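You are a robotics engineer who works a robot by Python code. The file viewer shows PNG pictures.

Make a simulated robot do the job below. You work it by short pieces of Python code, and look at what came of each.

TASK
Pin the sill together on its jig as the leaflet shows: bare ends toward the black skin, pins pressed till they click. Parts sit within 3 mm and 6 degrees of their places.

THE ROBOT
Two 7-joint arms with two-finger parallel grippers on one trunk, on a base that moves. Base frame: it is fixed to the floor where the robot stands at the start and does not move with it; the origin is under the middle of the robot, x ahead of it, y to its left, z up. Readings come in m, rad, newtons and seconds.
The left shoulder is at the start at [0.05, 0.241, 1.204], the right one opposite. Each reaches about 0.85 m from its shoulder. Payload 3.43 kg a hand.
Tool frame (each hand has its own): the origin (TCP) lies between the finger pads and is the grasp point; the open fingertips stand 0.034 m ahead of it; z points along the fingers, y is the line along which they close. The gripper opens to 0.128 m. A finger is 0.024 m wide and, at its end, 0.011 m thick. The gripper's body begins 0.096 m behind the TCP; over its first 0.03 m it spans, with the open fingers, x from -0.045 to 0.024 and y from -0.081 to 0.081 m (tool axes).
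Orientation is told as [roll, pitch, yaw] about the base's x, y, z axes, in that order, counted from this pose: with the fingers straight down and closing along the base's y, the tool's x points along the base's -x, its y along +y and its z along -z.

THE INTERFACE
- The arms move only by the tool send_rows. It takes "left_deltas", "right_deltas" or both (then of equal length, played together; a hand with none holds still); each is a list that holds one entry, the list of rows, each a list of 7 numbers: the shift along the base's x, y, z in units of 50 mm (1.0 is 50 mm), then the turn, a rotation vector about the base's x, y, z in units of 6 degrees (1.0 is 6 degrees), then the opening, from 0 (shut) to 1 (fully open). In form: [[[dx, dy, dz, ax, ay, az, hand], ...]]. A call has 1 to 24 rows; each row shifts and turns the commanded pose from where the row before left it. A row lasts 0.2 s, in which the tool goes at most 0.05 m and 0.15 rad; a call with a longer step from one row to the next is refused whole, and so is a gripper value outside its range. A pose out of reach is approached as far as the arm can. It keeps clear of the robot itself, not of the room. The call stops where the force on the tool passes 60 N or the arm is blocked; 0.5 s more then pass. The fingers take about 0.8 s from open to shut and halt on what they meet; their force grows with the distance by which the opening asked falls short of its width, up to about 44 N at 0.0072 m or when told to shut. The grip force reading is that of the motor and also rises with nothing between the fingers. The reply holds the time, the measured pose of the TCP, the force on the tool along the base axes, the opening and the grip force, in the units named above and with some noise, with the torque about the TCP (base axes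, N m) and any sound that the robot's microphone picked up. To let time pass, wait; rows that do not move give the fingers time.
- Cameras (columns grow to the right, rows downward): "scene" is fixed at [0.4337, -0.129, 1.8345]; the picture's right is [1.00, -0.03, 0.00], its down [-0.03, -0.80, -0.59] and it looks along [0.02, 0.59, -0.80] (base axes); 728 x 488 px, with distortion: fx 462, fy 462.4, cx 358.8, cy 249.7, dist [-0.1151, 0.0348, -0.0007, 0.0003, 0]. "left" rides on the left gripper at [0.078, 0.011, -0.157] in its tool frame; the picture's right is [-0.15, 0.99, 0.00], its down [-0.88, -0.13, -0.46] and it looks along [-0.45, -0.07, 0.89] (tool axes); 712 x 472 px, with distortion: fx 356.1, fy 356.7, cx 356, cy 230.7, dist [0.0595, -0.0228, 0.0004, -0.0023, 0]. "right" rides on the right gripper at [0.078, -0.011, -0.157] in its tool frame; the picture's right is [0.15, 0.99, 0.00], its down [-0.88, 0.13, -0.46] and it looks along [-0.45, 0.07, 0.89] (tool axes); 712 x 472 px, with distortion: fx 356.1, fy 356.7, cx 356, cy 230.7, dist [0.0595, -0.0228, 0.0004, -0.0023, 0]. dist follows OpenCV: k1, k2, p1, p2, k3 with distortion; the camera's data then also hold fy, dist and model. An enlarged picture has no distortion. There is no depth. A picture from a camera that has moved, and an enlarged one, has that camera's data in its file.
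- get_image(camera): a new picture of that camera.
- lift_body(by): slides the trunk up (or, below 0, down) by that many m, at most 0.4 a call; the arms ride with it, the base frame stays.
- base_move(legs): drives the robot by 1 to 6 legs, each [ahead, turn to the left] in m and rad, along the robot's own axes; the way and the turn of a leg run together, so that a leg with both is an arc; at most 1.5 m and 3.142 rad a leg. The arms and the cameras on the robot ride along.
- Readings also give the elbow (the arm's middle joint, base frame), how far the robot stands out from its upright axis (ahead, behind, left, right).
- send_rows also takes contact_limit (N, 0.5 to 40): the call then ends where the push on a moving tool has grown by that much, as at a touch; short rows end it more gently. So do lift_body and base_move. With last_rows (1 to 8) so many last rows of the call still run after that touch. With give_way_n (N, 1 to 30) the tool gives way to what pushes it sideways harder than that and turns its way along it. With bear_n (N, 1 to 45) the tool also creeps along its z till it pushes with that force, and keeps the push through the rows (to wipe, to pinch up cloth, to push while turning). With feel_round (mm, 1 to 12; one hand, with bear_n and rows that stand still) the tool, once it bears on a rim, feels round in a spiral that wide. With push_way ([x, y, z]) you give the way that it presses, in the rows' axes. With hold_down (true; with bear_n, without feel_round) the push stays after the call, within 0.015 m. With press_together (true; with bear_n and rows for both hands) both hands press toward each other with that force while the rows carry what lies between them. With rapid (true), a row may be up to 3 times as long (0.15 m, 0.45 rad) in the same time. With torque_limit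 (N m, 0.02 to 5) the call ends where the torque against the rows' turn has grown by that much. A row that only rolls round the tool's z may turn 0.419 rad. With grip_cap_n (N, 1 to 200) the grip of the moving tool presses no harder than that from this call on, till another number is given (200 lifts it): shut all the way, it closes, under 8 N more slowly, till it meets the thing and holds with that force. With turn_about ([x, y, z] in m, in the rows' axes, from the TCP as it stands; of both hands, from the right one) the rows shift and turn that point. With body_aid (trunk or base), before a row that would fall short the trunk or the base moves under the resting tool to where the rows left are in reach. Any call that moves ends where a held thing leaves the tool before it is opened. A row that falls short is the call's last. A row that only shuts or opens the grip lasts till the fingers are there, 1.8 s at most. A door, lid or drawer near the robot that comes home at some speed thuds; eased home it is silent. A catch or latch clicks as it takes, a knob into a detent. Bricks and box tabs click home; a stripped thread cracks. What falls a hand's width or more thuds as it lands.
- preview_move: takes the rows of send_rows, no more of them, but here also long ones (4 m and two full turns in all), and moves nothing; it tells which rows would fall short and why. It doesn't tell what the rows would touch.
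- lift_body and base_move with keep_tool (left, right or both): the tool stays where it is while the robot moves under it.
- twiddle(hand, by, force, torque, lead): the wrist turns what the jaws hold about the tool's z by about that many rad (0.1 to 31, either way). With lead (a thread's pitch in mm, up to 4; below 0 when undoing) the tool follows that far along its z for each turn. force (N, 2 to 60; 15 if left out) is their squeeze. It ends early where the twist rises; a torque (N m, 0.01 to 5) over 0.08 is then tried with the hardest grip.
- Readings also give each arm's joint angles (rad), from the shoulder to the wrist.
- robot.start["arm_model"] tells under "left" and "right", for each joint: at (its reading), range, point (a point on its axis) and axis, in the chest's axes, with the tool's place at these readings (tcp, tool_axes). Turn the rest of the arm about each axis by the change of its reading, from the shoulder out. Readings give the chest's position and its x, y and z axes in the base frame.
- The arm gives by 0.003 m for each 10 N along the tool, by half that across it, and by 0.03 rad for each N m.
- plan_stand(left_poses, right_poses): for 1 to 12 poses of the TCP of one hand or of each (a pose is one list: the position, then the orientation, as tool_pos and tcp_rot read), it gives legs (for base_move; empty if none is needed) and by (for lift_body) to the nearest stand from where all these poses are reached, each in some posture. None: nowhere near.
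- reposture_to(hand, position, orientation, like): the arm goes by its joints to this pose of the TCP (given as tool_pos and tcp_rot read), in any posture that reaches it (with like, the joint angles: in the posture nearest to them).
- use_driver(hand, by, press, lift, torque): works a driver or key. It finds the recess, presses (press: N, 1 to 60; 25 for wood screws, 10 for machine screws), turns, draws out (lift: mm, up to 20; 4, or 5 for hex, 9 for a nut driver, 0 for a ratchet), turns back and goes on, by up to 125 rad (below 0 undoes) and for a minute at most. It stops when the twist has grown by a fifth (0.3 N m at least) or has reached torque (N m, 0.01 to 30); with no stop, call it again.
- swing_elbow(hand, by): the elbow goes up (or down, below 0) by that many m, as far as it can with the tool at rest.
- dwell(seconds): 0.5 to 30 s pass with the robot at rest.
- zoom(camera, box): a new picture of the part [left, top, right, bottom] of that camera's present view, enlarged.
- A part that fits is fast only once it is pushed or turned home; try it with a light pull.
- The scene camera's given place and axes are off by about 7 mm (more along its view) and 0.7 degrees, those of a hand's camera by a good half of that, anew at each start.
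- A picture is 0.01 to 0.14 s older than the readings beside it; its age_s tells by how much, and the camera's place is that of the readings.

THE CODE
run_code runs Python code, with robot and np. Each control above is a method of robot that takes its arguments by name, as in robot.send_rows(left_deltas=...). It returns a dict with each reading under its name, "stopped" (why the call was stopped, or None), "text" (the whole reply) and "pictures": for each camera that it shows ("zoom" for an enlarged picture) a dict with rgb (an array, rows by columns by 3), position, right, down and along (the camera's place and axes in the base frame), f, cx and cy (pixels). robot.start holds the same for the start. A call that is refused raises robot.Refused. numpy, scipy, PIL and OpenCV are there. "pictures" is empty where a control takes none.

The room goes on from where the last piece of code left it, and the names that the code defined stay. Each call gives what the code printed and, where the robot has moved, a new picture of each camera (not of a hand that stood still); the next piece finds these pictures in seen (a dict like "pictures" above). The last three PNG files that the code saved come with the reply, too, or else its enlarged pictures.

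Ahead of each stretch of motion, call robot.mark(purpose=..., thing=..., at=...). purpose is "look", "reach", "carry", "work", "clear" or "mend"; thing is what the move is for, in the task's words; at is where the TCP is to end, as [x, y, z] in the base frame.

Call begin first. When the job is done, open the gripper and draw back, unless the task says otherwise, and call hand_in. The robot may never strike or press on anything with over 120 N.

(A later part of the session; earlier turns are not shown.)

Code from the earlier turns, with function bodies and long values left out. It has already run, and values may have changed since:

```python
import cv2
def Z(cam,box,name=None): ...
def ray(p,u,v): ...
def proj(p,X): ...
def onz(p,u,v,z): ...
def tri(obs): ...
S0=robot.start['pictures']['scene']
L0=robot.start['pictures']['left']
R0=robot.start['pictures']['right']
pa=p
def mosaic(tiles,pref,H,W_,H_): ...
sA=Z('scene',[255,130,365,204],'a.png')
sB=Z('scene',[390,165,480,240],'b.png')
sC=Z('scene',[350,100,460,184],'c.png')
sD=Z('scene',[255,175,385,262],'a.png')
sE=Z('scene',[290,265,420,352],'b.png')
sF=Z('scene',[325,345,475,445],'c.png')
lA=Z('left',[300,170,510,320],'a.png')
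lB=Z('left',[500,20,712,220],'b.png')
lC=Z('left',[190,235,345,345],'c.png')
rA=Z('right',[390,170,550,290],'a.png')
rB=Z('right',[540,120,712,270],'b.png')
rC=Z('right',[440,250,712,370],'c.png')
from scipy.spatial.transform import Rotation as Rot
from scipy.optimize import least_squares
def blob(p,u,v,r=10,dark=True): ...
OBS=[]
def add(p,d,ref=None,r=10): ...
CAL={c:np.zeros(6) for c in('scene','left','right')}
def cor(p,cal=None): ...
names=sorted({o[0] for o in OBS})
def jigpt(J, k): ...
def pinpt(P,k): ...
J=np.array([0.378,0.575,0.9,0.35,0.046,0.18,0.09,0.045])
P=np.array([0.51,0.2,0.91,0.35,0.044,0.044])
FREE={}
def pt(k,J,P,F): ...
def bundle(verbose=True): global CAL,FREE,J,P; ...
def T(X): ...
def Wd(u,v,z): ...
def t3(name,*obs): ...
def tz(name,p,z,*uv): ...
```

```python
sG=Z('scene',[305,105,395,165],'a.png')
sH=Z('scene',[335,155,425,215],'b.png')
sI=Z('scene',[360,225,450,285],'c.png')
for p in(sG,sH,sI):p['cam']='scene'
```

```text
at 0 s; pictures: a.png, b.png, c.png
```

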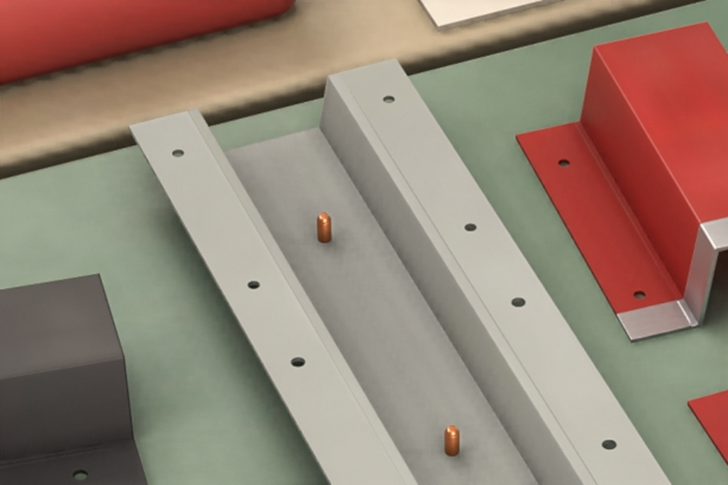

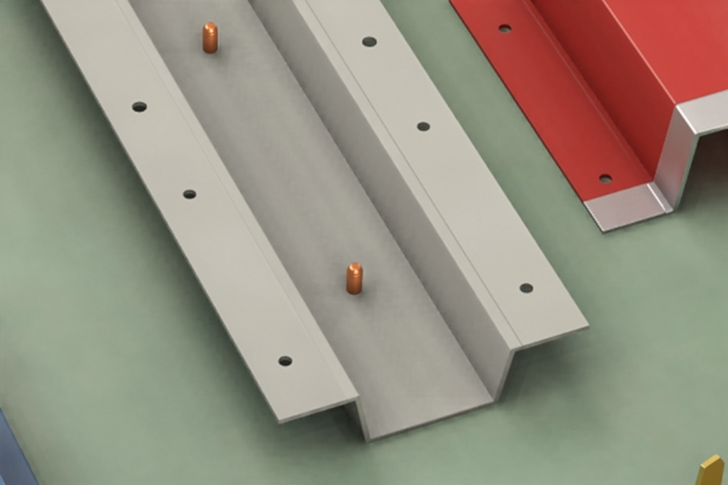

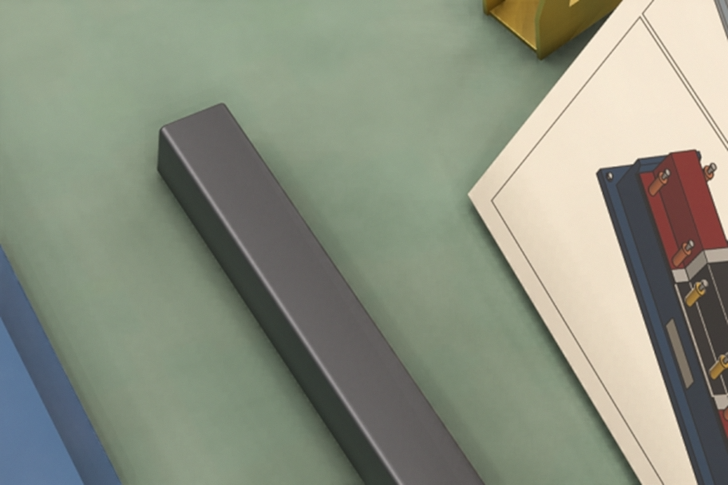

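```python
ZT=0.855
def fitplane(obs,x0,model,fixz=None):
    def res(x):
        z=x[3] if fixz is None else fixz
        c,s=np.cos(x[2]),np.sin(x[2]);o=[]
        for k,p,u,v in obs:
            m=model(k,x[4:])
            X=Wd(x[0]+c*m[0]-s*m[1],x[1]+s*m[0]+c*m[1],z+m[2])
            o+=list(proj(cor(p),X)[0]-[u,v])
        return np.array(o)
    r=least_squares(res,x0,x_scale=0.001);print(r.x,'deg',np.degrees(r.x[2]).round(2),'rms',np.sqrt(np.mean(r.fun**2)).round(2),np.abs(r.fun).max().round(1));return r.x
def hm(k,e):
    i=int(k[1]);return [(-1 if k[0]=='n' else 1)*J[4],[-J[5],-J[6],-J[7],J[7],J[6],J[5]][i],0]
def ob(p,d,r=11,ref=True): return [(k,p,*(blob(p,u,v,r) if ref else (u,v))) for k,(u,v) in d.items()]
chobs=ob(sG,dict(n5=(178,153),n4=(253,285),n3=(298,362),f5=(389,99),f4=(470,227),f3=(518,302),f2=(609,444)))+ob(sH,dict(n2=(139,106),n1=(189,194),n0=(285,360),f2=(369,41),f1=(423,126),f0=(526,288)))
CH=fitplane(chobs,[0.2,0.35,0,0.89],hm)
def loc(x,X):
    d=T(X);d[...,:2]-=x[:2];c,s=np.cos(x[2]),np.sin(x[2]);return np.stack([d[...,0]*c+d[...,1]*s,-d[...,0]*s+d[...,1]*c,d[...,2]],-1).round(4)
print('flange',loc(CH,[onz(cor(sH),u,v,CH[3]) for u,v in[(279,420),(357,397),(513,348),(589,325)]]))
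print('flange',loc(CH,[onz(cor(sG),u,v,CH[3]) for u,v in[(130,125),(199,109),(328,74),(396,58)]]))
print('floor',loc(CH,[onz(cor(sH),u,v,ZT+.002) for u,v in[(368,439),(493,401),(354,290),(210,49)]]))
print('floor',loc(CH,[onz(cor(sG),u,v,ZT+.002) for u,v in[(324,239),(452,452),(320,126)]]))
for z in(.869,.871,.873):print('stud top',loc(CH,[onz(cor(sH),u,v,z) for u,v in[(355,266),(210,25)]]))
tz('red A holes',sC,ZT+.0015,(191,148),(245,242),(396,207),(339,115))
tz('red A corners',sC,ZT+.0015,(157,128),(238,274),(434,229),(343,88),(286,262),(387,238))
tz('red B holes',sC,ZT+.0015,(319,339),(389,444),(545,398))
tz('red B corners',sC,ZT+.0015,(279,318),(387,481),(587,422),(470,264),(436,466),(540,435))
for z in(.895,.9,.905):
    tz('red B top',sC,z,(340,250),(451,414),(539,387),(424,229))
tz('black holes',sA,ZT+.0015,(209,257),(394,225))
tz('black corners',sA,ZT+.0015,(163,284),(449,236),(155,242),(438,196))
tz('black top',sA,.9,(127,107),(141,176),(430,129),(410,62))
tz('tube top',sI,.8774,(161,128),(225,102));tz('tube top',sF,.8774,(682,141),(722,120));tz('tube bot',sI,ZT,(158,169))
tz('tube bot',sF,ZT,(674,158),(713,138))
tz('brk bot',sB,ZT,(263,397),(309,435));tz('brk2 bot',sB,ZT,(403,158),(473,217),(516,192))
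for z in(.905,.91,.915):
    tz('brk top',sB,z,(286,304),(330,340),(394,294),(351,259));tz('brk2 top',sB,z,(428,68),(487,119),(531,93),(471,44));tz('brk3 top',sA,z,(229,267),(245,306),(328,284),(312,245))
```

```text
[0.2268 0.3194 0.0006 0.8823] deg 0.04 rms 0.29 0.8
flange [[-0.0597 -0.2093  0.8823]
 [-0.0303 -0.2096  0.8823]
 [ 0.03   -0.209   0.8823]
 [ 0.0597 -0.209   0.8823]]
flange [[-0.059   0.2084  0.8823]
 [-0.0288  0.2076  0.8823]
 [ 0.0295  0.2093  0.8823]
 [ 0.06    0.2086  0.8823]]
floor [[-0.0246 -0.2086  0.857 ]
 [ 0.0241 -0.2088  0.857 ]
 [ 0.0001 -0.1397  0.857 ]
 [ 0.0001 -0.0002  0.857 ]]
floor [[0.0001 0.1393 0.857 ]
 [0.0003 0.     0.857 ]
 [0.0252 0.2093 0.857 ]]
stud top [[ 0.0002 -0.1393  0.869 ]
 [ 0.0002  0.0001  0.869 ]]
stud top [[-0.0007 -0.1411  0.871 ]
 [-0.0007 -0.002   0.871 ]]
stud top [[-0.0015 -0.1428  0.873 ]
 [-0.0015 -0.0041  0.873 ]]
red A holes [[0.3386, 0.4678, 0.8565], [0.3338, 0.3781, 0.8565], [0.4278, 0.3733, 0.8565], [0.4334, 0.463, 0.8565]]
red A corners [[0.3271, 0.4927, 0.8565], [0.3188, 0.3543, 0.8565], [0.4395, 0.3475, 0.8565], [0.4468, 0.4857, 0.8565], [0.3484, 0.3534, 0.8565], [0.4109, 0.3505, 0.8565]]
red B holes [[0.3385, 0.2877, 0.8565], [0.3383, 0.1984, 0.8565], [0.4327, 0.1985, 0.8565]]
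red B corners [[0.3251, 0.3118, 0.8565], [0.3252, 0.1737, 0.8565], [0.4449, 0.1734, 0.8565], [0.4449, 0.3124, 0.8565], [0.3543, 0.174, 0.8565], [0.4167, 0.1741, 0.8565]]
red B top [[0.3591, 0.3107, 0.895], [0.3574, 0.1717, 0.895], [0.4094, 0.1726, 0.895], [0.4099, 0.3092, 0.895]]
red B top [[0.3563, 0.3055, 0.9], [0.3545, 0.1672, 0.9], [0.4063, 0.1681, 0.9], [0.4067, 0.3039, 0.9]]
red B top [[0.3534, 0.3002, 0.905], [0.3517, 0.1627, 0.905], [0.4031, 0.1635, 0.905], [0.4036, 0.2987, 0.905]]
black holes [[-0.0013, 0.374, 0.8565], [0.0875, 0.3619, 0.8565]]
black corners [[-0.0268, 0.3645, 0.8565], [0.1095, 0.3447, 0.8565], [-0.0223, 0.3937, 0.8565], [0.1139, 0.3733, 0.8565]]
black top [[-0.0162, 0.441, 0.9], [-0.0233, 0.3916, 0.9], [0.1124, 0.3719, 0.9], [0.1194, 0.4214, 0.9]]
tube top [[0.1478, -0.0073, 0.8774], [0.1717, -0.0052, 0.8774]]
tube top [[0.1793, -0.4198, 0.8774], [0.202, -0.4179, 0.8774]]
tube bot [[0.1477, -0.007, 0.855]]
tube bot [[0.1801, -0.4196, 0.855], [0.2024, -0.4179, 0.855]]
brk bot [[0.2785, 0.0141, 0.855], [0.2873, -0.0123, 0.855]]
brk2 bot [[0.403, 0.1185, 0.855], [0.4147, 0.0736, 0.855], [0.4406, 0.0799, 0.855]]
brk top [[0.2868, 0.0207, 0.905], [0.2947, -0.0041, 0.905], [0.3316, 0.0086, 0.905], [0.3241, 0.0332, 0.905]]
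brk2 top [[0.4102, 0.1234, 0.905], [0.419, 0.0851, 0.905], [0.4452, 0.092, 0.905], [0.4357, 0.1297, 0.905]]
brk3 top [[-0.004, 0.3122, 0.905], [-0.0046, 0.2855, 0.905], [0.0341, 0.285, 0.905], [0.0352, 0.3119, 0.905]]
brk top [[0.2843, 0.0169, 0.91], [0.2921, -0.0077, 0.91], [0.3288, 0.0049, 0.91], [0.3213, 0.0293, 0.91]]
brk2 top [[0.407, 0.1191, 0.91], [0.4157, 0.081, 0.91], [0.4418, 0.0879, 0.91], [0.4323, 0.1254, 0.91]]
brk3 top [[-0.0049, 0.3069, 0.91], [-0.0056, 0.2803, 0.91], [0.0329, 0.2798, 0.91], [0.034, 0.3065, 0.91]]
brk top [[0.2817, 0.0132, 0.915], [0.2896, -0.0114, 0.915], [0.3261, 0.0012, 0.915], [0.3186, 0.0255, 0.915]]
brk2 top [[0.4038, 0.1147, 0.915], [0.4125, 0.0769, 0.915], [0.4384, 0.0837, 0.915], [0.429, 0.121, 0.915]]
brk3 top [[-0.0059, 0.3016, 0.915], [-0.0065, 0.2751, 0.915], [0.0317, 0.2746, 0.915], [0.0328, 0.3012, 0.915]]
at 0 s; pictures: none, as the robot has not moved
```

```python
sJ=Z('scene',[0,160,490,488],'a.png');sJ['cam']='scene'
lD=Z('left',[0,0,400,265],'b.png');lD['cam']='left'
sK=Z('scene',[180,0,560,255],'c.png');sK['cam']='scene'
tz('table',S0,ZT,(247,141),(372,487),(604,381),(400,103))
tz('legs L',L0,0.0,(262,171),(286,157),(558,8))
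tz('legs R',R0,0.0,(340,120),(370,114),(672,47),(708,35))
print('base',[onz(cor(L0),u,v,0.05) for u,v in [(100,58),(150,35),(205,42),(250,35),(280,14)]])
print('robot in T',T([0,0,0]))
def pose(u,v,z,yaw): return list(Wd(u,v,z))+[0,0,J[3]+np.radians(yaw)]
for nm,ps in dict(ch=[pose(.227,.319,.91,90)],redA=[pose(.383,.42,.9,90)],redA2=[pose(.383,.42,.9,-90)],redB=[pose(.385,.243,.9,90)],b2=[pose(.425,.1,.91,15)],jig=[pose(0,0,.94,0)]).items():
    for h in('left','right'):
        try: print(nm,h,robot.plan_stand(**{h+'_poses':ps})['text'])
        except Exception as e: print(nm,h,e)
```

```text
table [[-0.0816, 0.5536, 0.855], [-0.1039, -0.5479, 0.855], [0.4668, -0.5524, 0.855], [0.4713, 0.5503, 0.855]]
legs L [[-0.0448, -0.6105, 0.0], [-0.0476, -0.4999, 0.0], [-0.0366, 0.4998, 0.0]]
legs R [[-0.0533, -0.6123, 0.0], [-0.0515, -0.5008, 0.0], [-0.0469, 0.5135, 0.0], [-0.0594, 0.6213, 0.0]]
base [array([ 0.108 , -0.3953,  0.05  ]), array([ 0.0677, -0.2164,  0.05  ]), array([ 0.1066, -0.0579,  0.05  ]), array([0.1062, 0.0848, 0.05  ]), array([0.0655, 0.1896, 0.05  ])]
robot in T [-0.5518 -0.4138  0.    ]
ch left legs: [[0.0, 1.19], [0.4039, 0.0], [0.0, -1.19]]
by: 0.0
ch right legs: [[0.0, 1.405], [0.4562, 0.0], [0.0, 0.166]]
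by: 0.0
redA left legs: [[0.0, -1.571], [-0.675, 0.0], [0.0, 1.047]]
by: 0.0
redA right legs: [[0.0, -1.571], [-0.75, 0.0], [0.0, 3.142]]
by: -0.2
redA2 left legs: [[0.0, -1.571], [-0.675, 0.0], [0.0, 1.047]]
by: 0.0
redA2 right legs: [[0.0, -1.571], [-0.75, 0.0], [0.0, 3.142]]
by: -0.2
redB left legs: [[0.0, 1.429], [0.5303, 0.0], [0.0, -1.691]]
by: 0.0
redB right legs: [[0.0, -1.571], [-0.675, 0.0], [0.0, 3.142]]
by: 0.0
b2 left legs: [[0.0, 1.447], [0.6047, 0.0], [0.0, -2.494]]
by: -0.2
b2 right legs: [[0.0, 0.62], [1.2903, 0.0], [0.0, -0.62]]
by: 0.0
jig left legs: []
by: 0.0
jig right legs: [[0.0, 1.405], [0.4562, 0.0], [0.0, -1.405]]
by: 0.0
at 0 s; pictures: scene, a.png, b.png, c.png
```

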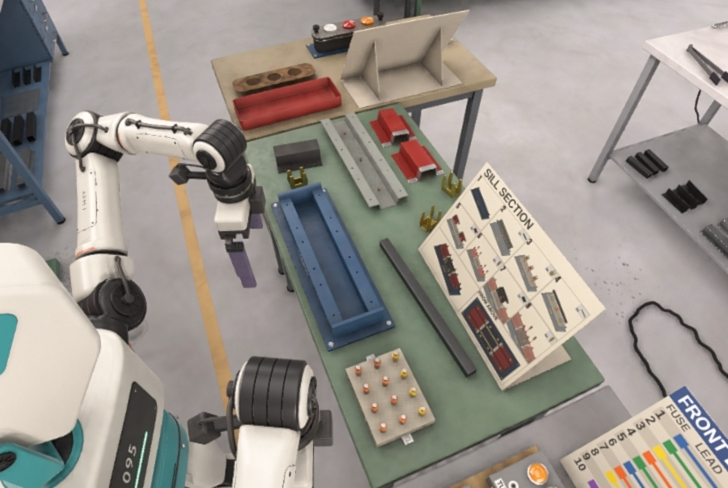

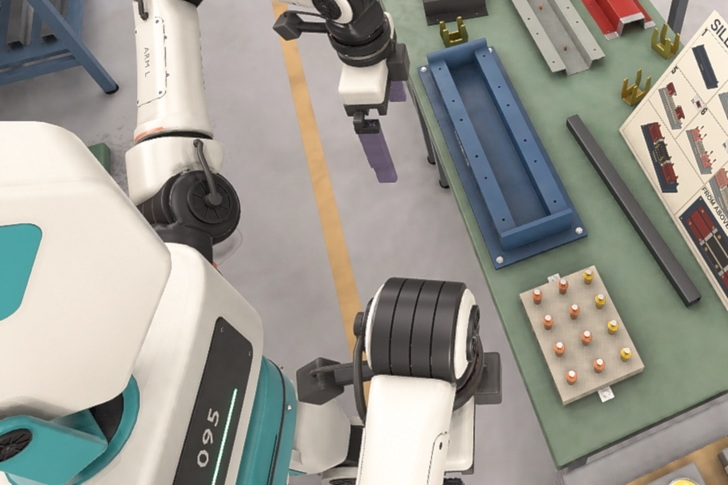

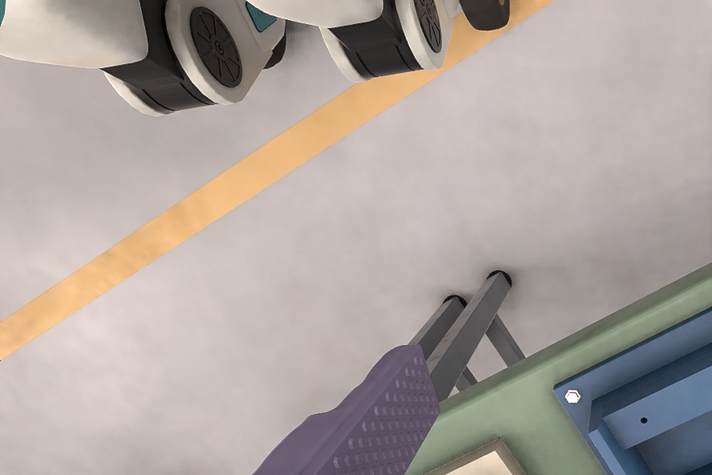

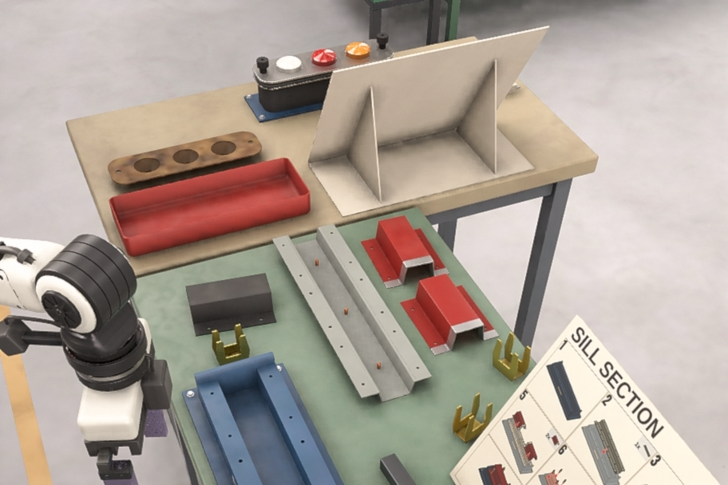

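```python
def endpose(legs,x=-0.0023,y=-0.0009,h=0.):
    for a,t in legs:
        if abs(t)<1e-6: x+=a*np.cos(h);y+=a*np.sin(h)
        else: x+=a/t*(np.sin(h+t)-np.sin(h));y-=a/t*(np.cos(h+t)-np.cos(h));h+=t
    return x,y,h
def ps(**k):
    r=robot.plan_stand(**k)
    if r.get('legs') is None: return r['text']
    x,y,h=endpose(r['legs']);return T([x,y,0])[:2],round(np.degrees(h-J[3]),1),r['by']
for v in(-.2,0,.15,.3):
  for u in(.3,.36,.42):
    print(u,v,ps(left_poses=[pose(u,v+.24,.92,0)],right_poses=[pose(u,v-.24,.92,0)]))
print(ps(left_poses=[pose(.227,.319,.91,-90),pose(0,0,.94,-90),pose(.383,.42,.9,-90),pose(.385,.243,.9,-90),pose(0,.139,.95,-90),pose(0,-.139,.95,90)]))
print(ps(left_poses=[pose(.227,.319,.91,90),pose(0,0,.94,90),pose(.383,.42,.9,90),pose(.385,.243,.9,90),pose(0,.139,.95,90),pose(0,-.139,.95,-90)],right_poses=[pose(0,-.4,.92,0),pose(.047,.184,.95,0)]))
print(robot.start['arm_model']['right'])
# leaflet
for z in (.857,.86):
    tz('leaf bottom',pa,z,(173,192),(335,459))
for z in (1.05,1.1,1.15):
    tz('leaf top',pa,z,(304,28),(536,306))
```

```text
0.3 -0.2 (array([-0.2402, -0.2089]), np.float64(-5.0), 0.0)
0.36 -0.2 (array([ 0.7081, -0.2345]), np.float64(-20.0), 0.0)
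0.42 -0.2 (array([ 0.7081, -0.2345]), np.float64(-20.0), 0.0)
0.3 0 (array([-0.2599, -0.042 ]), np.float64(-5.0), 0.0)
0.36 0 (array([ 0.5926, -0.1123]), np.float64(-20.0), -0.2)
0.42 0 (array([ 0.5926, -0.1123]), np.float64(-20.0), -0.2)
0.3 0.15 (array([-0.2536,  0.1952]), np.float64(-5.0), 0.0)
0.36 0.15 (array([ 0.6183, -0.0419]), np.float64(-20.0), -0.2)
0.42 0.15 (array([ 0.6889, -0.0683]), np.float64(-20.0), 0.0)
0.3 0.3 (array([-0.2536,  0.1952]), np.float64(-5.0), 0.0)
0.36 0.3 (array([0.5994, 0.1238]), np.float64(-20.0), -0.2)
0.42 0.3 (array([0.5994, 0.1238]), np.float64(-20.0), -0.2)
(array([-0.2977,  0.2909]), np.float64(-80.0), -0.2)
legs: None
by: None
{'at': [2.06438, 0.15691, -1.40953, 1.50866, -1.08402, 1.81532, -1.68826], 'range': [[-1.15192, 2.96706], [-0.40143, 2.56563], [-2.56563, 2.56563], [0.03491, 2.51327], [-2.86234, 2.86234], [-2.00713, 2.00713], [-3.00197, 3.00197]], 'point': [[0.05, -0.1767, 0.0], [0.05, -0.2411, 0.0], [0.1309, -0.2557, 0.0435], [0.3208, -0.2701, 0.1494], [0.349, -0.1819, 0.1818], [0.3722, 0.0146, 0.2314], [0.3722, 0.0146, 0.1764]], 'axis': [[0.0, -1.0, 0.0], [0.4738, 0.0, -0.8806], [0.8698, -0.1562, 0.468], [-0.4898, -0.1585, 0.8573], [0.1136, 0.9633, 0.2431], [-0.9931, 0.1171, -0.0001], [0.0003, 0.001, -1.0]], 'slides': [False, False, False, False, False, False, False], 'tcp': [0.3723, 0.0148, -0.0046], 'tool_axes': [[-1.0, 0.0, -0.0003], [0.0, 1.0, 0.001], [0.0003, 0.001, -1.0]]}
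leaf bottom [[0.2382, -0.0583, 0.857], [0.2388, -0.4768, 0.857]]
leaf bottom [[0.2369, -0.0602, 0.86], [0.2375, -0.4774, 0.86]]
leaf top [[0.4411, 0.0001, 1.05], [0.4397, -0.4575, 1.05]]
leaf top [[0.4013, -0.0431, 1.1], [0.4001, -0.4718, 1.1]]
leaf top [[0.3616, -0.0864, 1.15], [0.3604, -0.486, 1.15]]
at 0 s; pictures: scene
```

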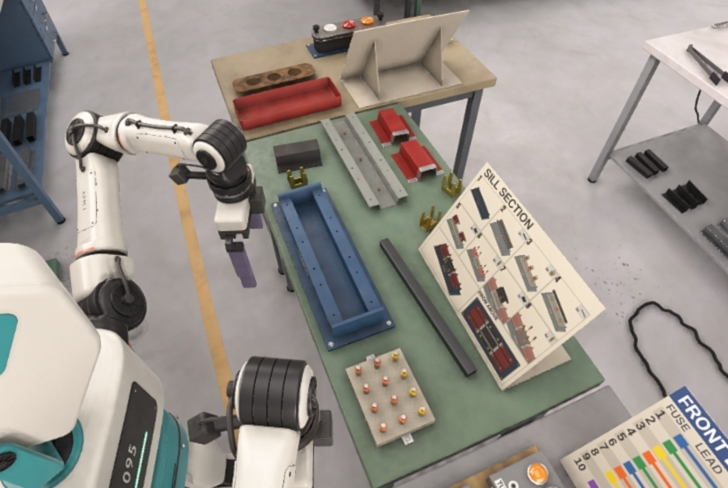

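```python
AM={h:{k:np.array(v) for k,v in robot.start['arm_model'][h].items()} for h in('left','right')}
def rotm(a,t):
    a=a/np.linalg.norm(a);K=np.array([[0,-a[2],a[1]],[a[2],0,-a[0]],[-a[1],a[0],0]]);return np.eye(3)+np.sin(t)*K+(1-np.cos(t))*K@K
def fk(h,q,full=False):
    m=AM[h];R=np.eye(3);t=np.zeros(3);pts=[];axs=[]
    for i in range(7):
        pts.append(R@m['point'][i]+t);axs.append(R@m['axis'][i])
        Ri=rotm(m['axis'][i],q[i]-m['at'][i]);t=t+R@(m['point'][i]-Ri@m['point'][i]);R=R@Ri
    p=R@m['tcp']+t;Rt=R@m['tool_axes'].T
    return (p,Rt,np.array(pts),np.array(axs)) if full else (p,Rt)
R00=np.diag([-1.,1,-1])
def rpy2R(r): return Rot.from_euler('xyz',r).as_matrix()@R00
def R2rpy(R): return Rot.from_matrix(R@R00.T).as_euler('xyz')
def ik(h,p,R,q0,it=80,mid=0.02):
    q=np.array(q0,float);lo,hi=AM[h]['range'].T
    for k in range(it):
        pp,RR,pts,axs=fk(h,q,True)
        e=np.r_[p-pp,0.3*Rot.from_matrix(R@RR.T).as_rotvec()]
        Jm=np.r_[np.cross(axs,pp-pts).T,0.3*axs.T]
        Ji=Jm.T@np.linalg.inv(Jm@Jm.T+1e-4*np.eye(6))
        n=(q-(lo+hi)/2)/((hi-lo)/2)
        dq=Ji@e+(np.eye(7)-Ji@Jm)@(-(n**7)*0.15*(k<it-10))
        dq*=min(1,0.3/np.abs(dq).max())
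        q=np.clip(q+dq,lo+.01,hi-.01)
    pp,RR=fk(h,q)
    return q,np.linalg.norm(p-pp)+0.3*np.linalg.norm(Rot.from_matrix(R@RR.T).as_rotvec()),np.minimum(q-lo,hi-q).min()
def tochest(st,u,v,z,yaw,lean=0):
    # st=(u,v,heading deg,chest z) in table frame
    a=np.radians(st[2]);Rc=rotm(np.array([0,0,1.]),a)
    R=rotm(np.array([0,0,1.]),np.radians(yaw))@rotm(np.array([0,1.,0]),-np.radians(lean))@R00
    return Rc.T@(np.array([u-st[0],v-st[1],z-st[3]])),Rc.T@R
def ony(p,u,v,y):
    o,d=ray(cor(p),u,v);return o+d*(y-o[1])/d[1]
print('panel',ony(sJ,222,320,0.03),ony(sJ,235,385,0),ony(sJ,290,410,0),ony(sJ,345,440,0.08))
def test(st,lst):
    out=[]
    for nm,h,a in lst:
        p,R=tochest(st,*a);q,e,m=ik(h,p,R,AM[h]['at'])
        out.append(f"{nm}:{'X' if e>.002 else ''}{m:.2f}")
    return ' '.join(out)
for sgn in(90,-90):
  lst=[('ch','left',(.227,.319,.912,sgn)),('chP','left',(0,0,.94,sgn)),('rA','left',(.383,.42,.9,sgn)),('rAu','left',(.383,.42,.97,sgn)),('rB','left',(.385,.243,.9,sgn)),('P+','left',(0,.139,.95,sgn)),('P+u','left',(0,.139,1.02,sgn)),('P-','left',(0,-.139,.95,sgn)),('b1','left',(.305,.012,.895,-71 if sgn<0 else 109)),('b2','left',(.425,.1,.895,14)),('b3','left',(.014,.29,.895,0)),('b3','right',(.014,.29,.895,0)),('bP+','left',(0,.139,.92,0)),('bP0','left',(0,0,.92,0)),('tube','right',(.175,-.25,.895,sgn)),('tP','right',(0,-.035,.94,sgn))]
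  for st in[(-.28,0.05,-20,1.203),(-.28,0.12,-20,1.203),(-.27,.15,-10,1.203),(-.3,.2,-35,1.203),(-.3,.1,-35,1.203)]:
    print(sgn,st,test(st,lst))
```

```text
panel [0.232  0.03   1.4302] [0.2319 0.     1.3878] [0.2469 0.     1.3156] [0.1524 0.08   0.8003]
90 (-0.28, 0.05, -20, 1.203) ch:0.52 chP:X0.01 rA:X0.01 rAu:0.14 rB:X0.01 P+:X0.01 P+u:X0.01 P-:X0.01 b1:X0.01 b2:X0.01 b3:X0.01 b3:X0.01 bP+:X0.01 bP0:X0.01 tube:X0.01 tP:X0.01
90 (-0.28, 0.12, -20, 1.203) ch:0.31 chP:X0.01 rA:X0.01 rAu:0.14 rB:X0.01 P+:X0.01 P+u:X0.01 P-:X0.01 b1:X0.01 b2:X0.01 b3:X0.01 b3:X0.01 bP+:X0.01 bP0:X0.01 tube:X0.01 tP:X0.01
90 (-0.27, 0.15, -10, 1.203) ch:0.07 chP:X0.01 rA:X0.01 rAu:X0.01 rB:X0.01 P+:X0.01 P+u:X0.01 P-:X0.01 b1:X0.01 b2:X0.01 b3:X0.01 b3:0.01 bP+:X0.01 bP0:X0.01 tube:X0.01 tP:X0.01
90 (-0.3, 0.2, -35, 1.203) ch:0.30 chP:X0.01 rA:0.26 rAu:0.47 rB:X0.01 P+:X0.01 P+u:X0.01 P-:X0.01 b1:X0.01 b2:X0.01 b3:X0.01 b3:X0.01 bP+:X0.01 bP0:X0.01 tube:X0.01 tP:X0.01
90 (-0.3, 0.1, -35, 1.203) ch:0.48 chP:X0.01 rA:0.51 rAu:0.33 rB:0.15 P+:X0.01 P+u:X0.01 P-:X0.01 b1:X0.01 b2:X0.01 b3:X0.01 b3:X0.01 bP+:X0.01 bP0:X0.01 tube:X0.01 tP:X0.01
-90 (-0.28, 0.05, -20, 1.203) ch:0.45 chP:X0.01 rA:0.42 rAu:0.13 rB:X0.01 P+:X0.01 P+u:X0.01 P-:X0.01 b1:X0.01 b2:X0.01 b3:X0.01 b3:X0.01 bP+:X0.01 bP0:X0.01 tube:0.62 tP:0.48
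-90 (-0.28, 0.12, -20, 1.203) ch:0.35 chP:X0.01 rA:X0.01 rAu:0.13 rB:X0.01 P+:X0.01 P+u:X0.01 P-:X0.01 b1:X0.01 b2:X0.01 b3:X0.01 b3:X0.01 bP+:X0.01 bP0:X0.01 tube:0.62 tP:0.38
-90 (-0.27, 0.15, -10, 1.203) ch:0.09 chP:X0.01 rA:X0.01 rAu:X0.01 rB:X0.01 P+:X0.01 P+u:X0.01 P-:X0.01 b1:X0.01 b2:X0.01 b3:X0.01 b3:0.01 bP+:X0.01 bP0:X0.01 tube:0.61 tP:0.16
-90 (-0.3, 0.2, -35, 1.203) ch:0.46 chP:X0.01 rA:0.46 rAu:0.32 rB:X0.01 P+:X0.01 P+u:0.02 P-:X0.01 b1:X0.01 b2:X0.01 b3:X0.01 b3:X0.01 bP+:X0.01 bP0:X0.01 tube:X0.01 tP:0.64
-90 (-0.3, 0.1, -35, 1.203) ch:0.48 chP:X0.01 rA:0.56 rAu:0.36 rB:0.43 P+:X0.01 P+u:X0.01 P-:X0.01 b1:X0.01 b2:X0.01 b3:X0.01 b3:X0.01 bP+:X0.01 bP0:X0.01 tube:0.33 tP:0.43
at 0 s; pictures: none, as the robot has not moved
```

```python
ZC={}
for h in('left','right'):
    p,R,pts,axs=fk(h,np.zeros(7),True);ZC[h]=(p,R,pts,axs);print(h,p,'\n',R.round(2),'\n',np.c_[pts,axs].round(3))
```

```text
left [ 0.05    0.2413 -0.8459] 
 [[-1. -0. -0.]
 [-0.  1.  0.]
 [ 0.  0. -1.]] 
 [[ 0.05   0.177  0.     0.    -1.     0.   ]
 [ 0.05   0.241  0.     1.     0.    -0.   ]
 [ 0.05   0.241 -0.093  0.    -0.     1.   ]
 [ 0.07   0.241 -0.31   0.    -1.    -0.   ]
 [ 0.05   0.241 -0.406  0.    -0.     1.   ]
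 [ 0.05   0.241 -0.61   0.    -1.    -0.   ]
 [ 0.05   0.241 -0.665  0.    -0.     1.   ]]
right [ 0.0501 -0.2412 -0.846 ] 
 [[-1.  0.  0.]
 [ 0.  1. -0.]
 [-0. -0. -1.]] 
 [[ 0.05  -0.177  0.     0.    -1.     0.   ]
 [ 0.05  -0.241  0.    -1.     0.    -0.   ]
 [ 0.05  -0.241 -0.093  0.     0.    -1.   ]
 [ 0.07  -0.241 -0.31   0.    -1.    -0.   ]
 [ 0.05  -0.241 -0.406  0.    -0.    -1.   ]
 [ 0.05  -0.241 -0.61   0.    -1.     0.   ]
 [ 0.05  -0.241 -0.665  0.    -0.    -1.   ]]
at 0 s; pictures: none, as the robot has not moved
```

```python
import warnings;warnings.filterwarnings('ignore')
E0=np.array([.02,0,-.31]);F0=np.array([-.02,0,-.30])
Y=np.array([0,1.,0]);Zz=np.array([0,0,1.]);Xx=np.array([1.,0,0])
_q4=np.linspace(0.14,2.7,600);_d=np.array([np.linalg.norm(E0+rotm(Y,-a)@F0) for a in _q4])
PSI=np.radians(np.arange(-180,180,5.))
def allik(h,p,R):
    s=1 if h=='left' else -1
    w=p-R[:,2]*0.236-np.array([.05,s*.2412,0]);d=np.linalg.norm(w)
    if d>_d[0] or d<_d[-1]: return None
    q4=np.interp(-d,-_d,_q4);R4=rotm(Y,-q4);w0=E0+R4@F0
    Ra=Rot.align_vectors([w],[w0])[0]
    Rs=Rot.from_rotvec(np.outer(PSI,w/d))*Ra
    a=Rs.as_euler('YXZ')
    Rw=(Rs*Rot.from_matrix(R4)).inv()*Rot.from_matrix(R@R00.T)
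    b=Rw.as_euler('ZYZ')
    wr=lambda x:(x+np.pi)%(2*np.pi)-np.pi
    out=[]
    for a_ in(a,np.c_[a[:,0]+np.pi,np.pi-a[:,1],a[:,2]+np.pi]):
        for b_ in(b,np.c_[b[:,0]+np.pi,-b[:,1],b[:,2]+np.pi]):
            out.append(wr(np.c_[-a_[:,0],s*a_[:,1],s*a_[:,2],np.full(len(a),q4),s*b_[:,0],-b_[:,1],s*b_[:,2]]))
    Q=np.vstack(out);lo,hi=AM[h]['range'].T
    M=np.minimum(Q-lo,hi-Q).min(1);el=np.tile(Rs.apply(E0)+[.05,s*.2412,0],(4,1))
    return Q,M,el
def best(h,p,R,wsign=None):
    r=allik(h,p,R)
    if r is None: return None,-1
    Q,M,el=r;M=M.copy()
    s=1 if h=='left' else -1
    M[(s*el[:,1]<0.17)&(el[:,0]<0.25)]=-1
    if wsign: M[np.sign(Q[:,5])!=wsign]=-1
    i=M.argmax();return Q[i],M[i]
p_,R_=fk('left',AM['left']['at']);print(best('left',p_,R_,-1),fk('left',best('left',p_,R_,-1)[0])[0],p_)
def test(st,lst):
    out=[]
    for nm,h,a in lst:
        p,R=tochest(st,*a);out.append(f"{nm}:{best(h,p,R,-1)[1]:.2f}/{best(h,p,R,1)[1]:.2f}")
    return ' '.join(out).replace('-1.00','X').replace('0.','.')
for sgn in(90,-90):
  lst=[('ch','left',(.227,.319,.912,sgn)),('chP','left',(0,0,.94,sgn)),('rA','left',(.383,.42,.9,sgn)),('rB','left',(.385,.243,.9,sgn)),('P+','left',(0,.139,.95,sgn)),('P-','left',(0,-.139,.95,sgn)),('b1','left',(.305,.012,.895,-71 if sgn<0 else 109)),('b2','left',(.425,.1,.895,14)),('b3','left',(.014,.29,.895,0)),('b3','right',(.014,.29,.895,0)),('bP+','left',(0,.139,.92,0)),('bP0','left',(0,0,.92,0)),('tube','right',(.175,-.25,.895,sgn)),('tP','right',(0,-.035,.94,sgn))]
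  for st in[(-.28,0.05,-20,1.203),(-.28,0.12,-20,1.203),(-.27,.15,-10,1.203),(-.3,.2,-35,1.203),(-.3,.1,-35,1.203)]:
    print(sgn,st,test(st,lst))
```

```text
(array([ 0.5464,  2.2006, -0.17  ,  2.1552,  2.263 , -1.6217,  0.3729]), np.float64(0.3580200907245126)) [ 0.2578  0.3995 -0.0437] [ 0.2578  0.3995 -0.0437]
90 (-0.28, 0.05, -20, 1.203) ch:.60/.61 chP:.27/.27 rA:.66/.66 rB:.65/.65 P+:-.12/-.12 P-:.38/.39 b1:.14/.69 b2:.45/.45 b3:-.16/-.16 b3:X/X bP+:-.10/-.10 bP0:.28/.28 tube:.69/.69 tP:.48/.22
90 (-0.28, 0.12, -20, 1.203) ch:.42/.59 chP:.46/.51 rA:.66/.66 rB:.65/.65 P+:.06/.06 P-:.18/.18 b1:.17/.60 b2:X/X b3:-.15/-.15 b3:-.26/-.26 bP+:.07/.07 bP0:.52/.52 tube:.67/.67 tP:.38/.23
90 (-0.27, 0.15, -10, 1.203) ch:.39/.66 chP:.31/.31 rA:.65/.65 rB:.65/.65 P+:.26/.26 P-:-.15/-.15 b1:X/X b2:X/X b3:-.01/-.01 b3:.02/.02 bP+:.28/.28 bP0:.31/.31 tube:.66/.66 tP:.16/.06
90 (-0.3, 0.2, -35, 1.203) ch:.31/.48 chP:.52/.62 rA:.63/.63 rB:.58/.66 P+:.12/.12 P-:.25/.28 b1:.14/.67 b2:X/X b3:X/X b3:-.24/-.24 bP+:.13/.13 bP0:.63/.63 tube:X/X tP:.66/.54
90 (-0.3, 0.1, -35, 1.203) ch:.48/.48 chP:.25/.25 rA:.68/.66 rB:.67/.67 P+:-.17/-.17 P-:.46/.57 b1:.08/.68 b2:.67/.67 b3:X/X b3:X/X bP+:-.15/-.15 bP0:.26/.26 tube:.33/.33 tP:.45/.33
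-90 (-0.28, 0.05, -20, 1.203) ch:.61/.60 chP:.27/.27 rA:.66/.66 rB:.65/.65 P+:-.12/-.12 P-:.39/.38 b1:.69/.14 b2:.45/.45 b3:-.16/-.16 b3:X/X bP+:-.10/-.10 bP0:.28/.28 tube:.69/.69 tP:.22/.48
-90 (-0.28, 0.12, -20, 1.203) ch:.59/.42 chP:.51/.46 rA:.66/.66 rB:.65/.65 P+:.06/.06 P-:.18/.18 b1:.60/.17 b2:X/X b3:-.15/-.15 b3:-.26/-.26 bP+:.07/.07 bP0:.52/.52 tube:.67/.67 tP:.23/.38
-90 (-0.27, 0.15, -10, 1.203) ch:.66/.39 chP:.31/.31 rA:.65/.65 rB:.65/.65 P+:.26/.26 P-:-.15/-.15 b1:X/X b2:X/X b3:-.01/-.01 b3:.02/.02 bP+:.28/.28 bP0:.31/.31 tube:.66/.66 tP:.06/.16
-90 (-0.3, 0.2, -35, 1.203) ch:.48/.31 chP:.62/.52 rA:.63/.63 rB:.66/.58 P+:.12/.12 P-:.28/.25 b1:.67/.14 b2:X/X b3:X/X b3:-.24/-.24 bP+:.13/.13 bP0:.63/.63 tube:X/X tP:.54/.66
-90 (-0.3, 0.1, -35, 1.203) ch:.48/.48 chP:.25/.25 rA:.66/.68 rB:.67/.67 P+:-.17/-.17 P-:.57/.46 b1:.68/.08 b2:.67/.67 b3:X/X b3:X/X bP+:-.15/-.15 bP0:.26/.26 tube:.33/.33 tP:.33/.45
at 0 s; pictures: none, as the robot has not moved
```

```python
Z('scene',[0,210,120,290],'a.png')
Z('scene',[0,0,240,260],'b.png')
a=[];b=[]
for i in range(6):
    r=robot.get_image(camera='left');p=r['pictures']['left'];a.append(np.r_[p['position'],p['right'],p['along']])
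print(np.std(a,0),np.mean(a,0),r.keys(),r['text'])
for sgn in(90,-90):
  for st in[(-.40,.145,-12,1.203),(-.39,.14,-15,1.203),(-.38,.14,-15,1.203)]:
    print(sgn,st,test(st,[('ch','left',(.227,.319,.912,sgn)),('chP','left',(0,0,.94,sgn)),('b3','left',(.014,.29,.895,0)),('bP+','left',(0,.139,.92,0)),('P+','left',(0,.139,.95,sgn))]))
  for st in[(-.3,.1,-35,1.203),(-.29,.11,-30,1.203),(-.3,.12,-35,1.203)]:
    print(sgn,st,test(st,[('b1','left',(.305,.012,.895,18)),('b2','left',(.425,.1,.895,sgn+14)),('bP0','left',(0,0,.92,0)),('bP-','left',(0,-.139,.92,0)),('rA','left',(.383,.42,.9,sgn)),('rB','left',(.385,.243,.9,sgn)),('P-','left',(0,-.139,.95,sgn)),('tube','right',(.175,-.25,.895,sgn)),('tP','right',(0,-.035,.94,sgn)),('tube','left',(.175,-.18,.895,sgn)),('tP','left',(0,.035,.94,sgn))]))
```

```text
[0. 0. 0. 0. 0. 0. 0. 0. 0.] [ 0.1793  0.4115  1.3172  0.1451  0.9894  0.0021  0.4522 -0.0644 -0.8896] dict_keys(['stopped', 'text', 'taken', 'pictures']) taken
90 (-0.4, 0.145, -12, 1.203) ch:.65/.65 chP:.12/.45 b3:.39/.39 bP+:.59/.59 P+:.06/.58
90 (-0.39, 0.14, -15, 1.203) ch:.64/.64 chP:.11/.52 b3:.30/.30 bP+:.50/.50 P+:.02/.49
90 (-0.38, 0.14, -15, 1.203) ch:.64/.64 chP:.09/.52 b3:.27/.27 bP+:.47/.47 P+:.03/.45
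90 (-0.3, 0.1, -35, 1.203) b1:.68/.68 b2:.49/.67 bP0:.26/.26 bP-:.56/.56 rA:.68/.66 rB:.67/.67 P-:.46/.57 tube:.33/.33 tP:.45/.33 tube:.11/.56 tP:.14/.14
90 (-0.29, 0.11, -30, 1.203) b1:.68/.68 b2:.52/.64 bP0:.35/.35 bP-:.43/.43 rA:.65/.65 rB:.67/.67 P-:.40/.43 tube:.57/.57 tP:.57/.36 tube:.17/.37 tP:.23/.23
90 (-0.3, 0.12, -35, 1.203) b1:.67/.67 b2:.49/.66 bP0:.33/.33 bP-:.52/.52 rA:.69/.64 rB:.67/.67 P-:.42/.51 tube:.33/.33 tP:.50/.38 tube:.14/.48 tP:.20/.20
-90 (-0.4, 0.145, -12, 1.203) ch:.65/.65 chP:.45/.12 b3:.39/.39 bP+:.59/.59 P+:.58/.06
-90 (-0.39, 0.14, -15, 1.203) ch:.64/.64 chP:.52/.11 b3:.30/.30 bP+:.50/.50 P+:.49/.02
-90 (-0.38, 0.14, -15, 1.203) ch:.64/.64 chP:.52/.09 b3:.27/.27 bP+:.47/.47 P+:.45/.03
-90 (-0.3, 0.1, -35, 1.203) b1:.68/.68 b2:.67/.49 bP0:.26/.26 bP-:.56/.56 rA:.66/.68 rB:.67/.67 P-:.57/.46 tube:.33/.33 tP:.33/.45 tube:.56/.11 tP:.14/.14
-90 (-0.29, 0.11, -30, 1.203) b1:.68/.68 b2:.64/.52 bP0:.35/.35 bP-:.43/.43 rA:.65/.65 rB:.67/.67 P-:.43/.40 tube:.57/.57 tP:.36/.57 tube:.37/.17 tP:.23/.23
-90 (-0.3, 0.12, -35, 1.203) b1:.67/.67 b2:.66/.49 bP0:.33/.33 bP-:.52/.52 rA:.64/.69 rB:.67/.67 P-:.51/.42 tube:.33/.33 tP:.38/.50 tube:.48/.14 tP:.20/.20
at 0 s; pictures: a.png, b.png
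```

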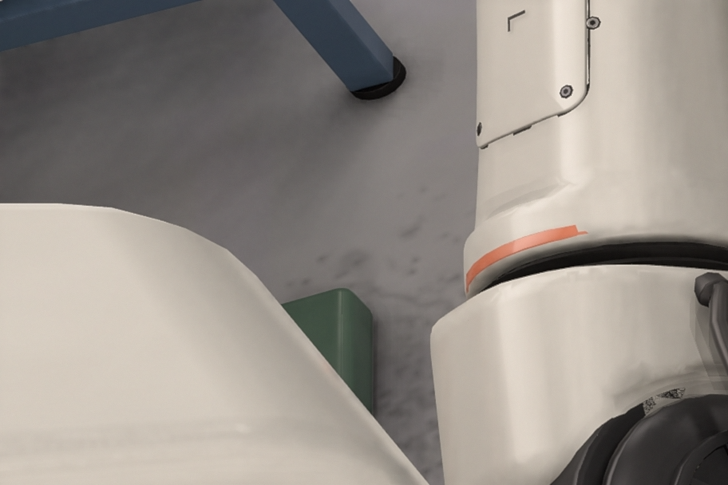

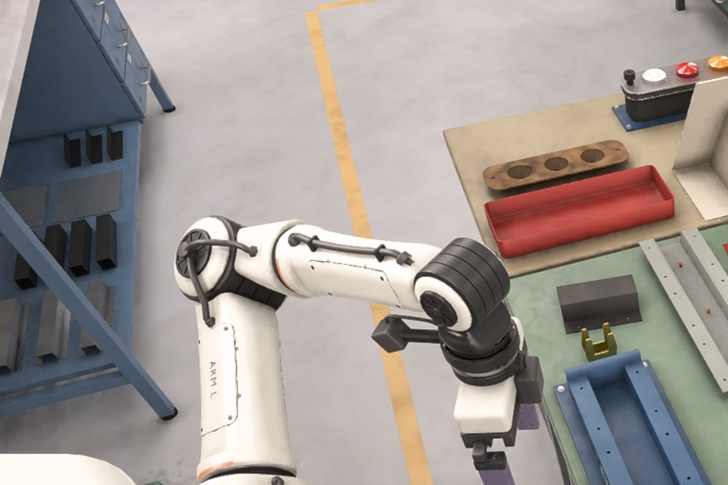

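```python
ST={'r':robot.start}
def upd(r):
    ST['r']=r
    if r.get('stopped'): print('STOPPED:',r['stopped'])
    return r
def base_to(u,v,hd):
    x,y,h=ST['r']['robot x, y, heading'];t=Wd(u,v,0);H=J[3]+np.radians(hd)
    a=np.arctan2(t[1]-y,t[0]-x);d=np.hypot(t[1]-y,t[0]-x)
    return [[0,float(a-h)],[float(d),0],[0,float(H-a)]]
legs=base_to(-.40,.145,-12);print(legs)
robot.mark(purpose='reach',thing='the grey channel of the sill',at=[float(x) for x in Wd(.227,.319,.912)])
r=upd(robot.base_move(legs=legs));print(r['text'])
x,y,h=r['robot x, y, heading'];print(T([x,y,0]),np.degrees(h-J[3]))
```

```text
[[0, 1.6503168940638155], [0.5797338180252385, 0], [0, -1.5108797114596457]]
t: 11.1
left_tool_pos: [0.1618, 1.0099, 1.1604]
left_tcp_rot: [0.001, -0.002, 0.13]
left_ft_force: [-0.3, 0.1, 0.1]
left_wrist_torque: [0.01, 0.01, 0.0]
left_opening: 0.1279
left_grasp_force: 0.1
left_joint angles: [0.6, 2.004, -0.103, 2.154, 2.175, -1.785, 0.496]
left_elbow: [-0.1141, 1.0995, 1.3205]
right_tool_pos: [0.3252, 0.6429, 1.199]
right_tcp_rot: [0.002, 0.001, 0.126]
right_ft_force: [-0.1, 1.0, -0.1]
right_wrist_torque: [-0.01, -0.02, -0.01]
right_opening: 0.1279
right_grasp_force: 0.0
right_joint angles: [2.063, 0.157, -1.408, 1.508, -1.086, 1.817, -1.689]
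right_elbow: [0.3089, 0.3526, 1.352]
trunk travel left (down, up): [-0.375, 0.026]
robot x, y, heading: [-0.0405, 0.5847, 0.129]
stands out: [0.417, 0.28, 0.596, 0.329]
chest position: [-0.0424, 0.5814, 1.204]
chest axes: [[0.9919, 0.127, 0.0001], [-0.127, 0.9919, -0.0002], [-0.0002, 0.0002, 1.0]]
[-0.39    0.1496  0.    ] -12.598006513226297
at 11 s; pictures: scene, right, left
```

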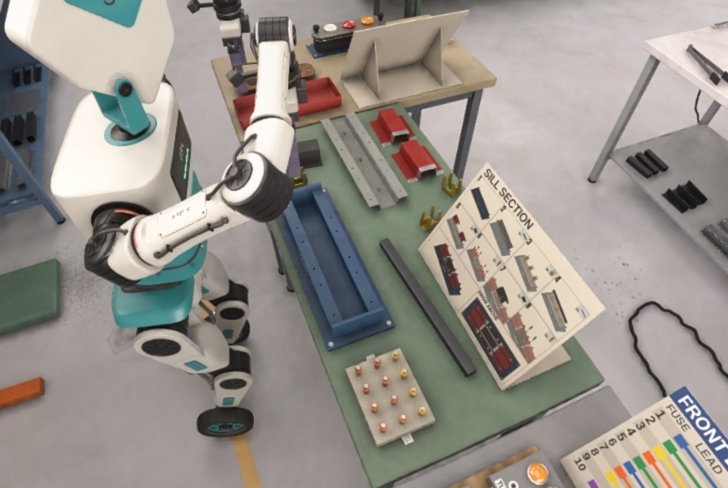

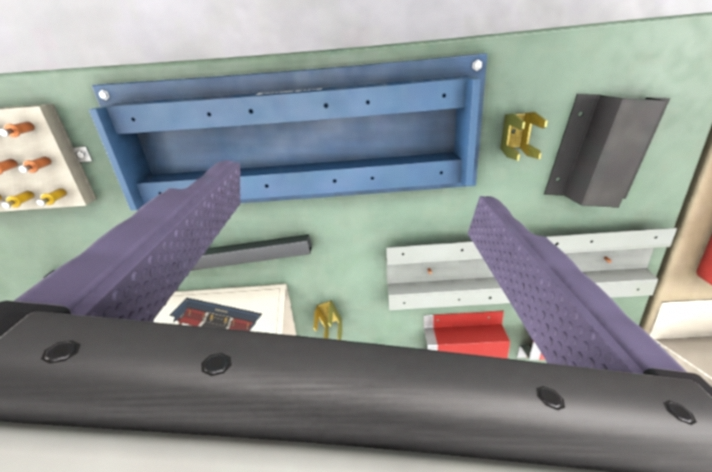

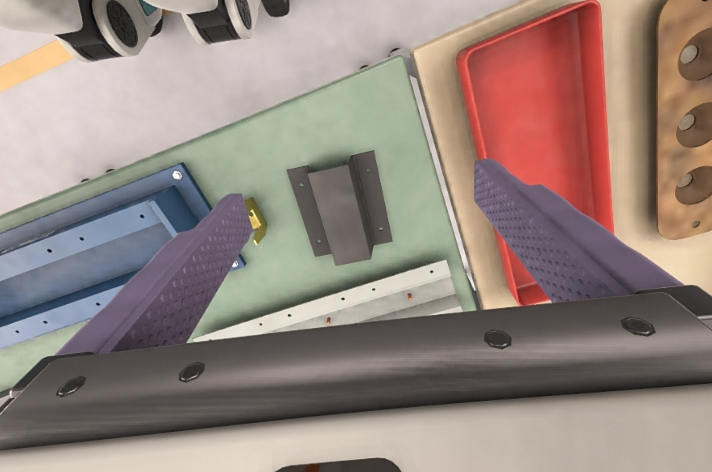

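```python
from scipy.sparse import lil_matrix
SH={}   # shot key -> dict(cam,o,R,tcp)
OB=[]   # (name, shotkey, x, y, sigma)
def shot(p):
    key=(p['cam'],)+tuple(np.round(p['position'],5))+tuple(np.round(p['along'],4))
    if key not in SH:
        R=np.array([p['right'],p['down'],p['along']]).T;U,_,Vt=np.linalg.svd(R)
        SH[key]=dict(cam=p['cam'],o=np.array(p['position']),R=U@Vt,n=np.zeros(6),id=len(SH))
    return key
def addob(k,p,u,v,sg=0.0004):
    assert p.get('dist') is None
    OB.append((k,shot(p),(u-p['cx'])/p['f'],(v-p['cy'])/p['f'],sg))
for k,p,u,v in OBS: addob(k,p,u,v,0.0003 if k[0]!='p' else .0004)
for k,p,u,v in chobs: addob('c'+k,p,u,v,0.0003)
CAMT={'left':np.array([.078,.011,-.157]),'right':np.array([.078,-.011,-.157])}
def _axes(h):
    p=robot.start['pictures'][h];Rt=rpy2R(robot.start[h+'_tcp_rot']);return Rt.T@np.array([p['right'],p['down'],p['along']]).T,Rt.T@(p['position']-np.array(robot.start[h+'_tool_pos']))
print(_axes('left'),_axes('right'))
for h in('left','right'):
    p=seen[h];Rt=rpy2R(r[h+'_tcp_rot']);print(Rt.T@np.array([p['right'],p['down'],p['along']]).T,Rt.T@(p['position']-np.array(r[h+'_tool_pos'])))
    p=robot.get_image(camera=h)['pictures'][h];print(Rt.T@np.array([p['right'],p['down'],p['along']]).T,Rt.T@(p['position']-np.array(r[h+'_tool_pos'])))
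    p=robot.zoom(camera=h,box=[100,100,200,200])['pictures']['zoom'];print(p['position'],p['along'],seen[h]['position'],seen[h]['along'])
```

```text
(array([[-0.1471, -0.8807, -0.4503],
       [ 0.9891, -0.1318, -0.0653],
       [-0.0018, -0.4549,  0.8905]]), array([ 0.079 ,  0.0125, -0.1572])) (array([[ 0.146 , -0.8794, -0.4531],
       [ 0.9893,  0.132 ,  0.0627],
       [ 0.0046, -0.4575,  0.8892]]), array([ 0.0768, -0.0109, -0.1561]))
[[-0.148  -0.8803 -0.4508]
 [ 0.989  -0.1311 -0.0684]
 [ 0.0012 -0.4559  0.89  ]] [ 0.0775  0.0133 -0.157 ]
[[-0.148  -0.8803 -0.4508]
 [ 0.989  -0.1311 -0.0684]
 [ 0.0012 -0.4559  0.89  ]] [ 0.0775  0.0133 -0.157 ]
[0.0829 1.0128 1.3173] [ 0.4575 -0.0083 -0.8892] [0.0829 1.0128 1.3173] [ 0.4575 -0.0083 -0.8892]
[[ 0.1487 -0.8792 -0.4527]
 [ 0.9888  0.1329  0.0669]
 [ 0.0013 -0.4575  0.8892]] [ 0.0773 -0.0114 -0.157 ]
[[ 0.1487 -0.8792 -0.4527]
 [ 0.9888  0.1329  0.0669]
 [ 0.0013 -0.4575  0.8892]] [ 0.0773 -0.0114 -0.157 ]
[0.2501 0.6216 1.3561] [ 0.4396  0.1249 -0.8895] [0.2501 0.6216 1.3561] [ 0.4396  0.1249 -0.8895]
at 11 s; pictures: 077_zoom.png, 079_zoom.png
```

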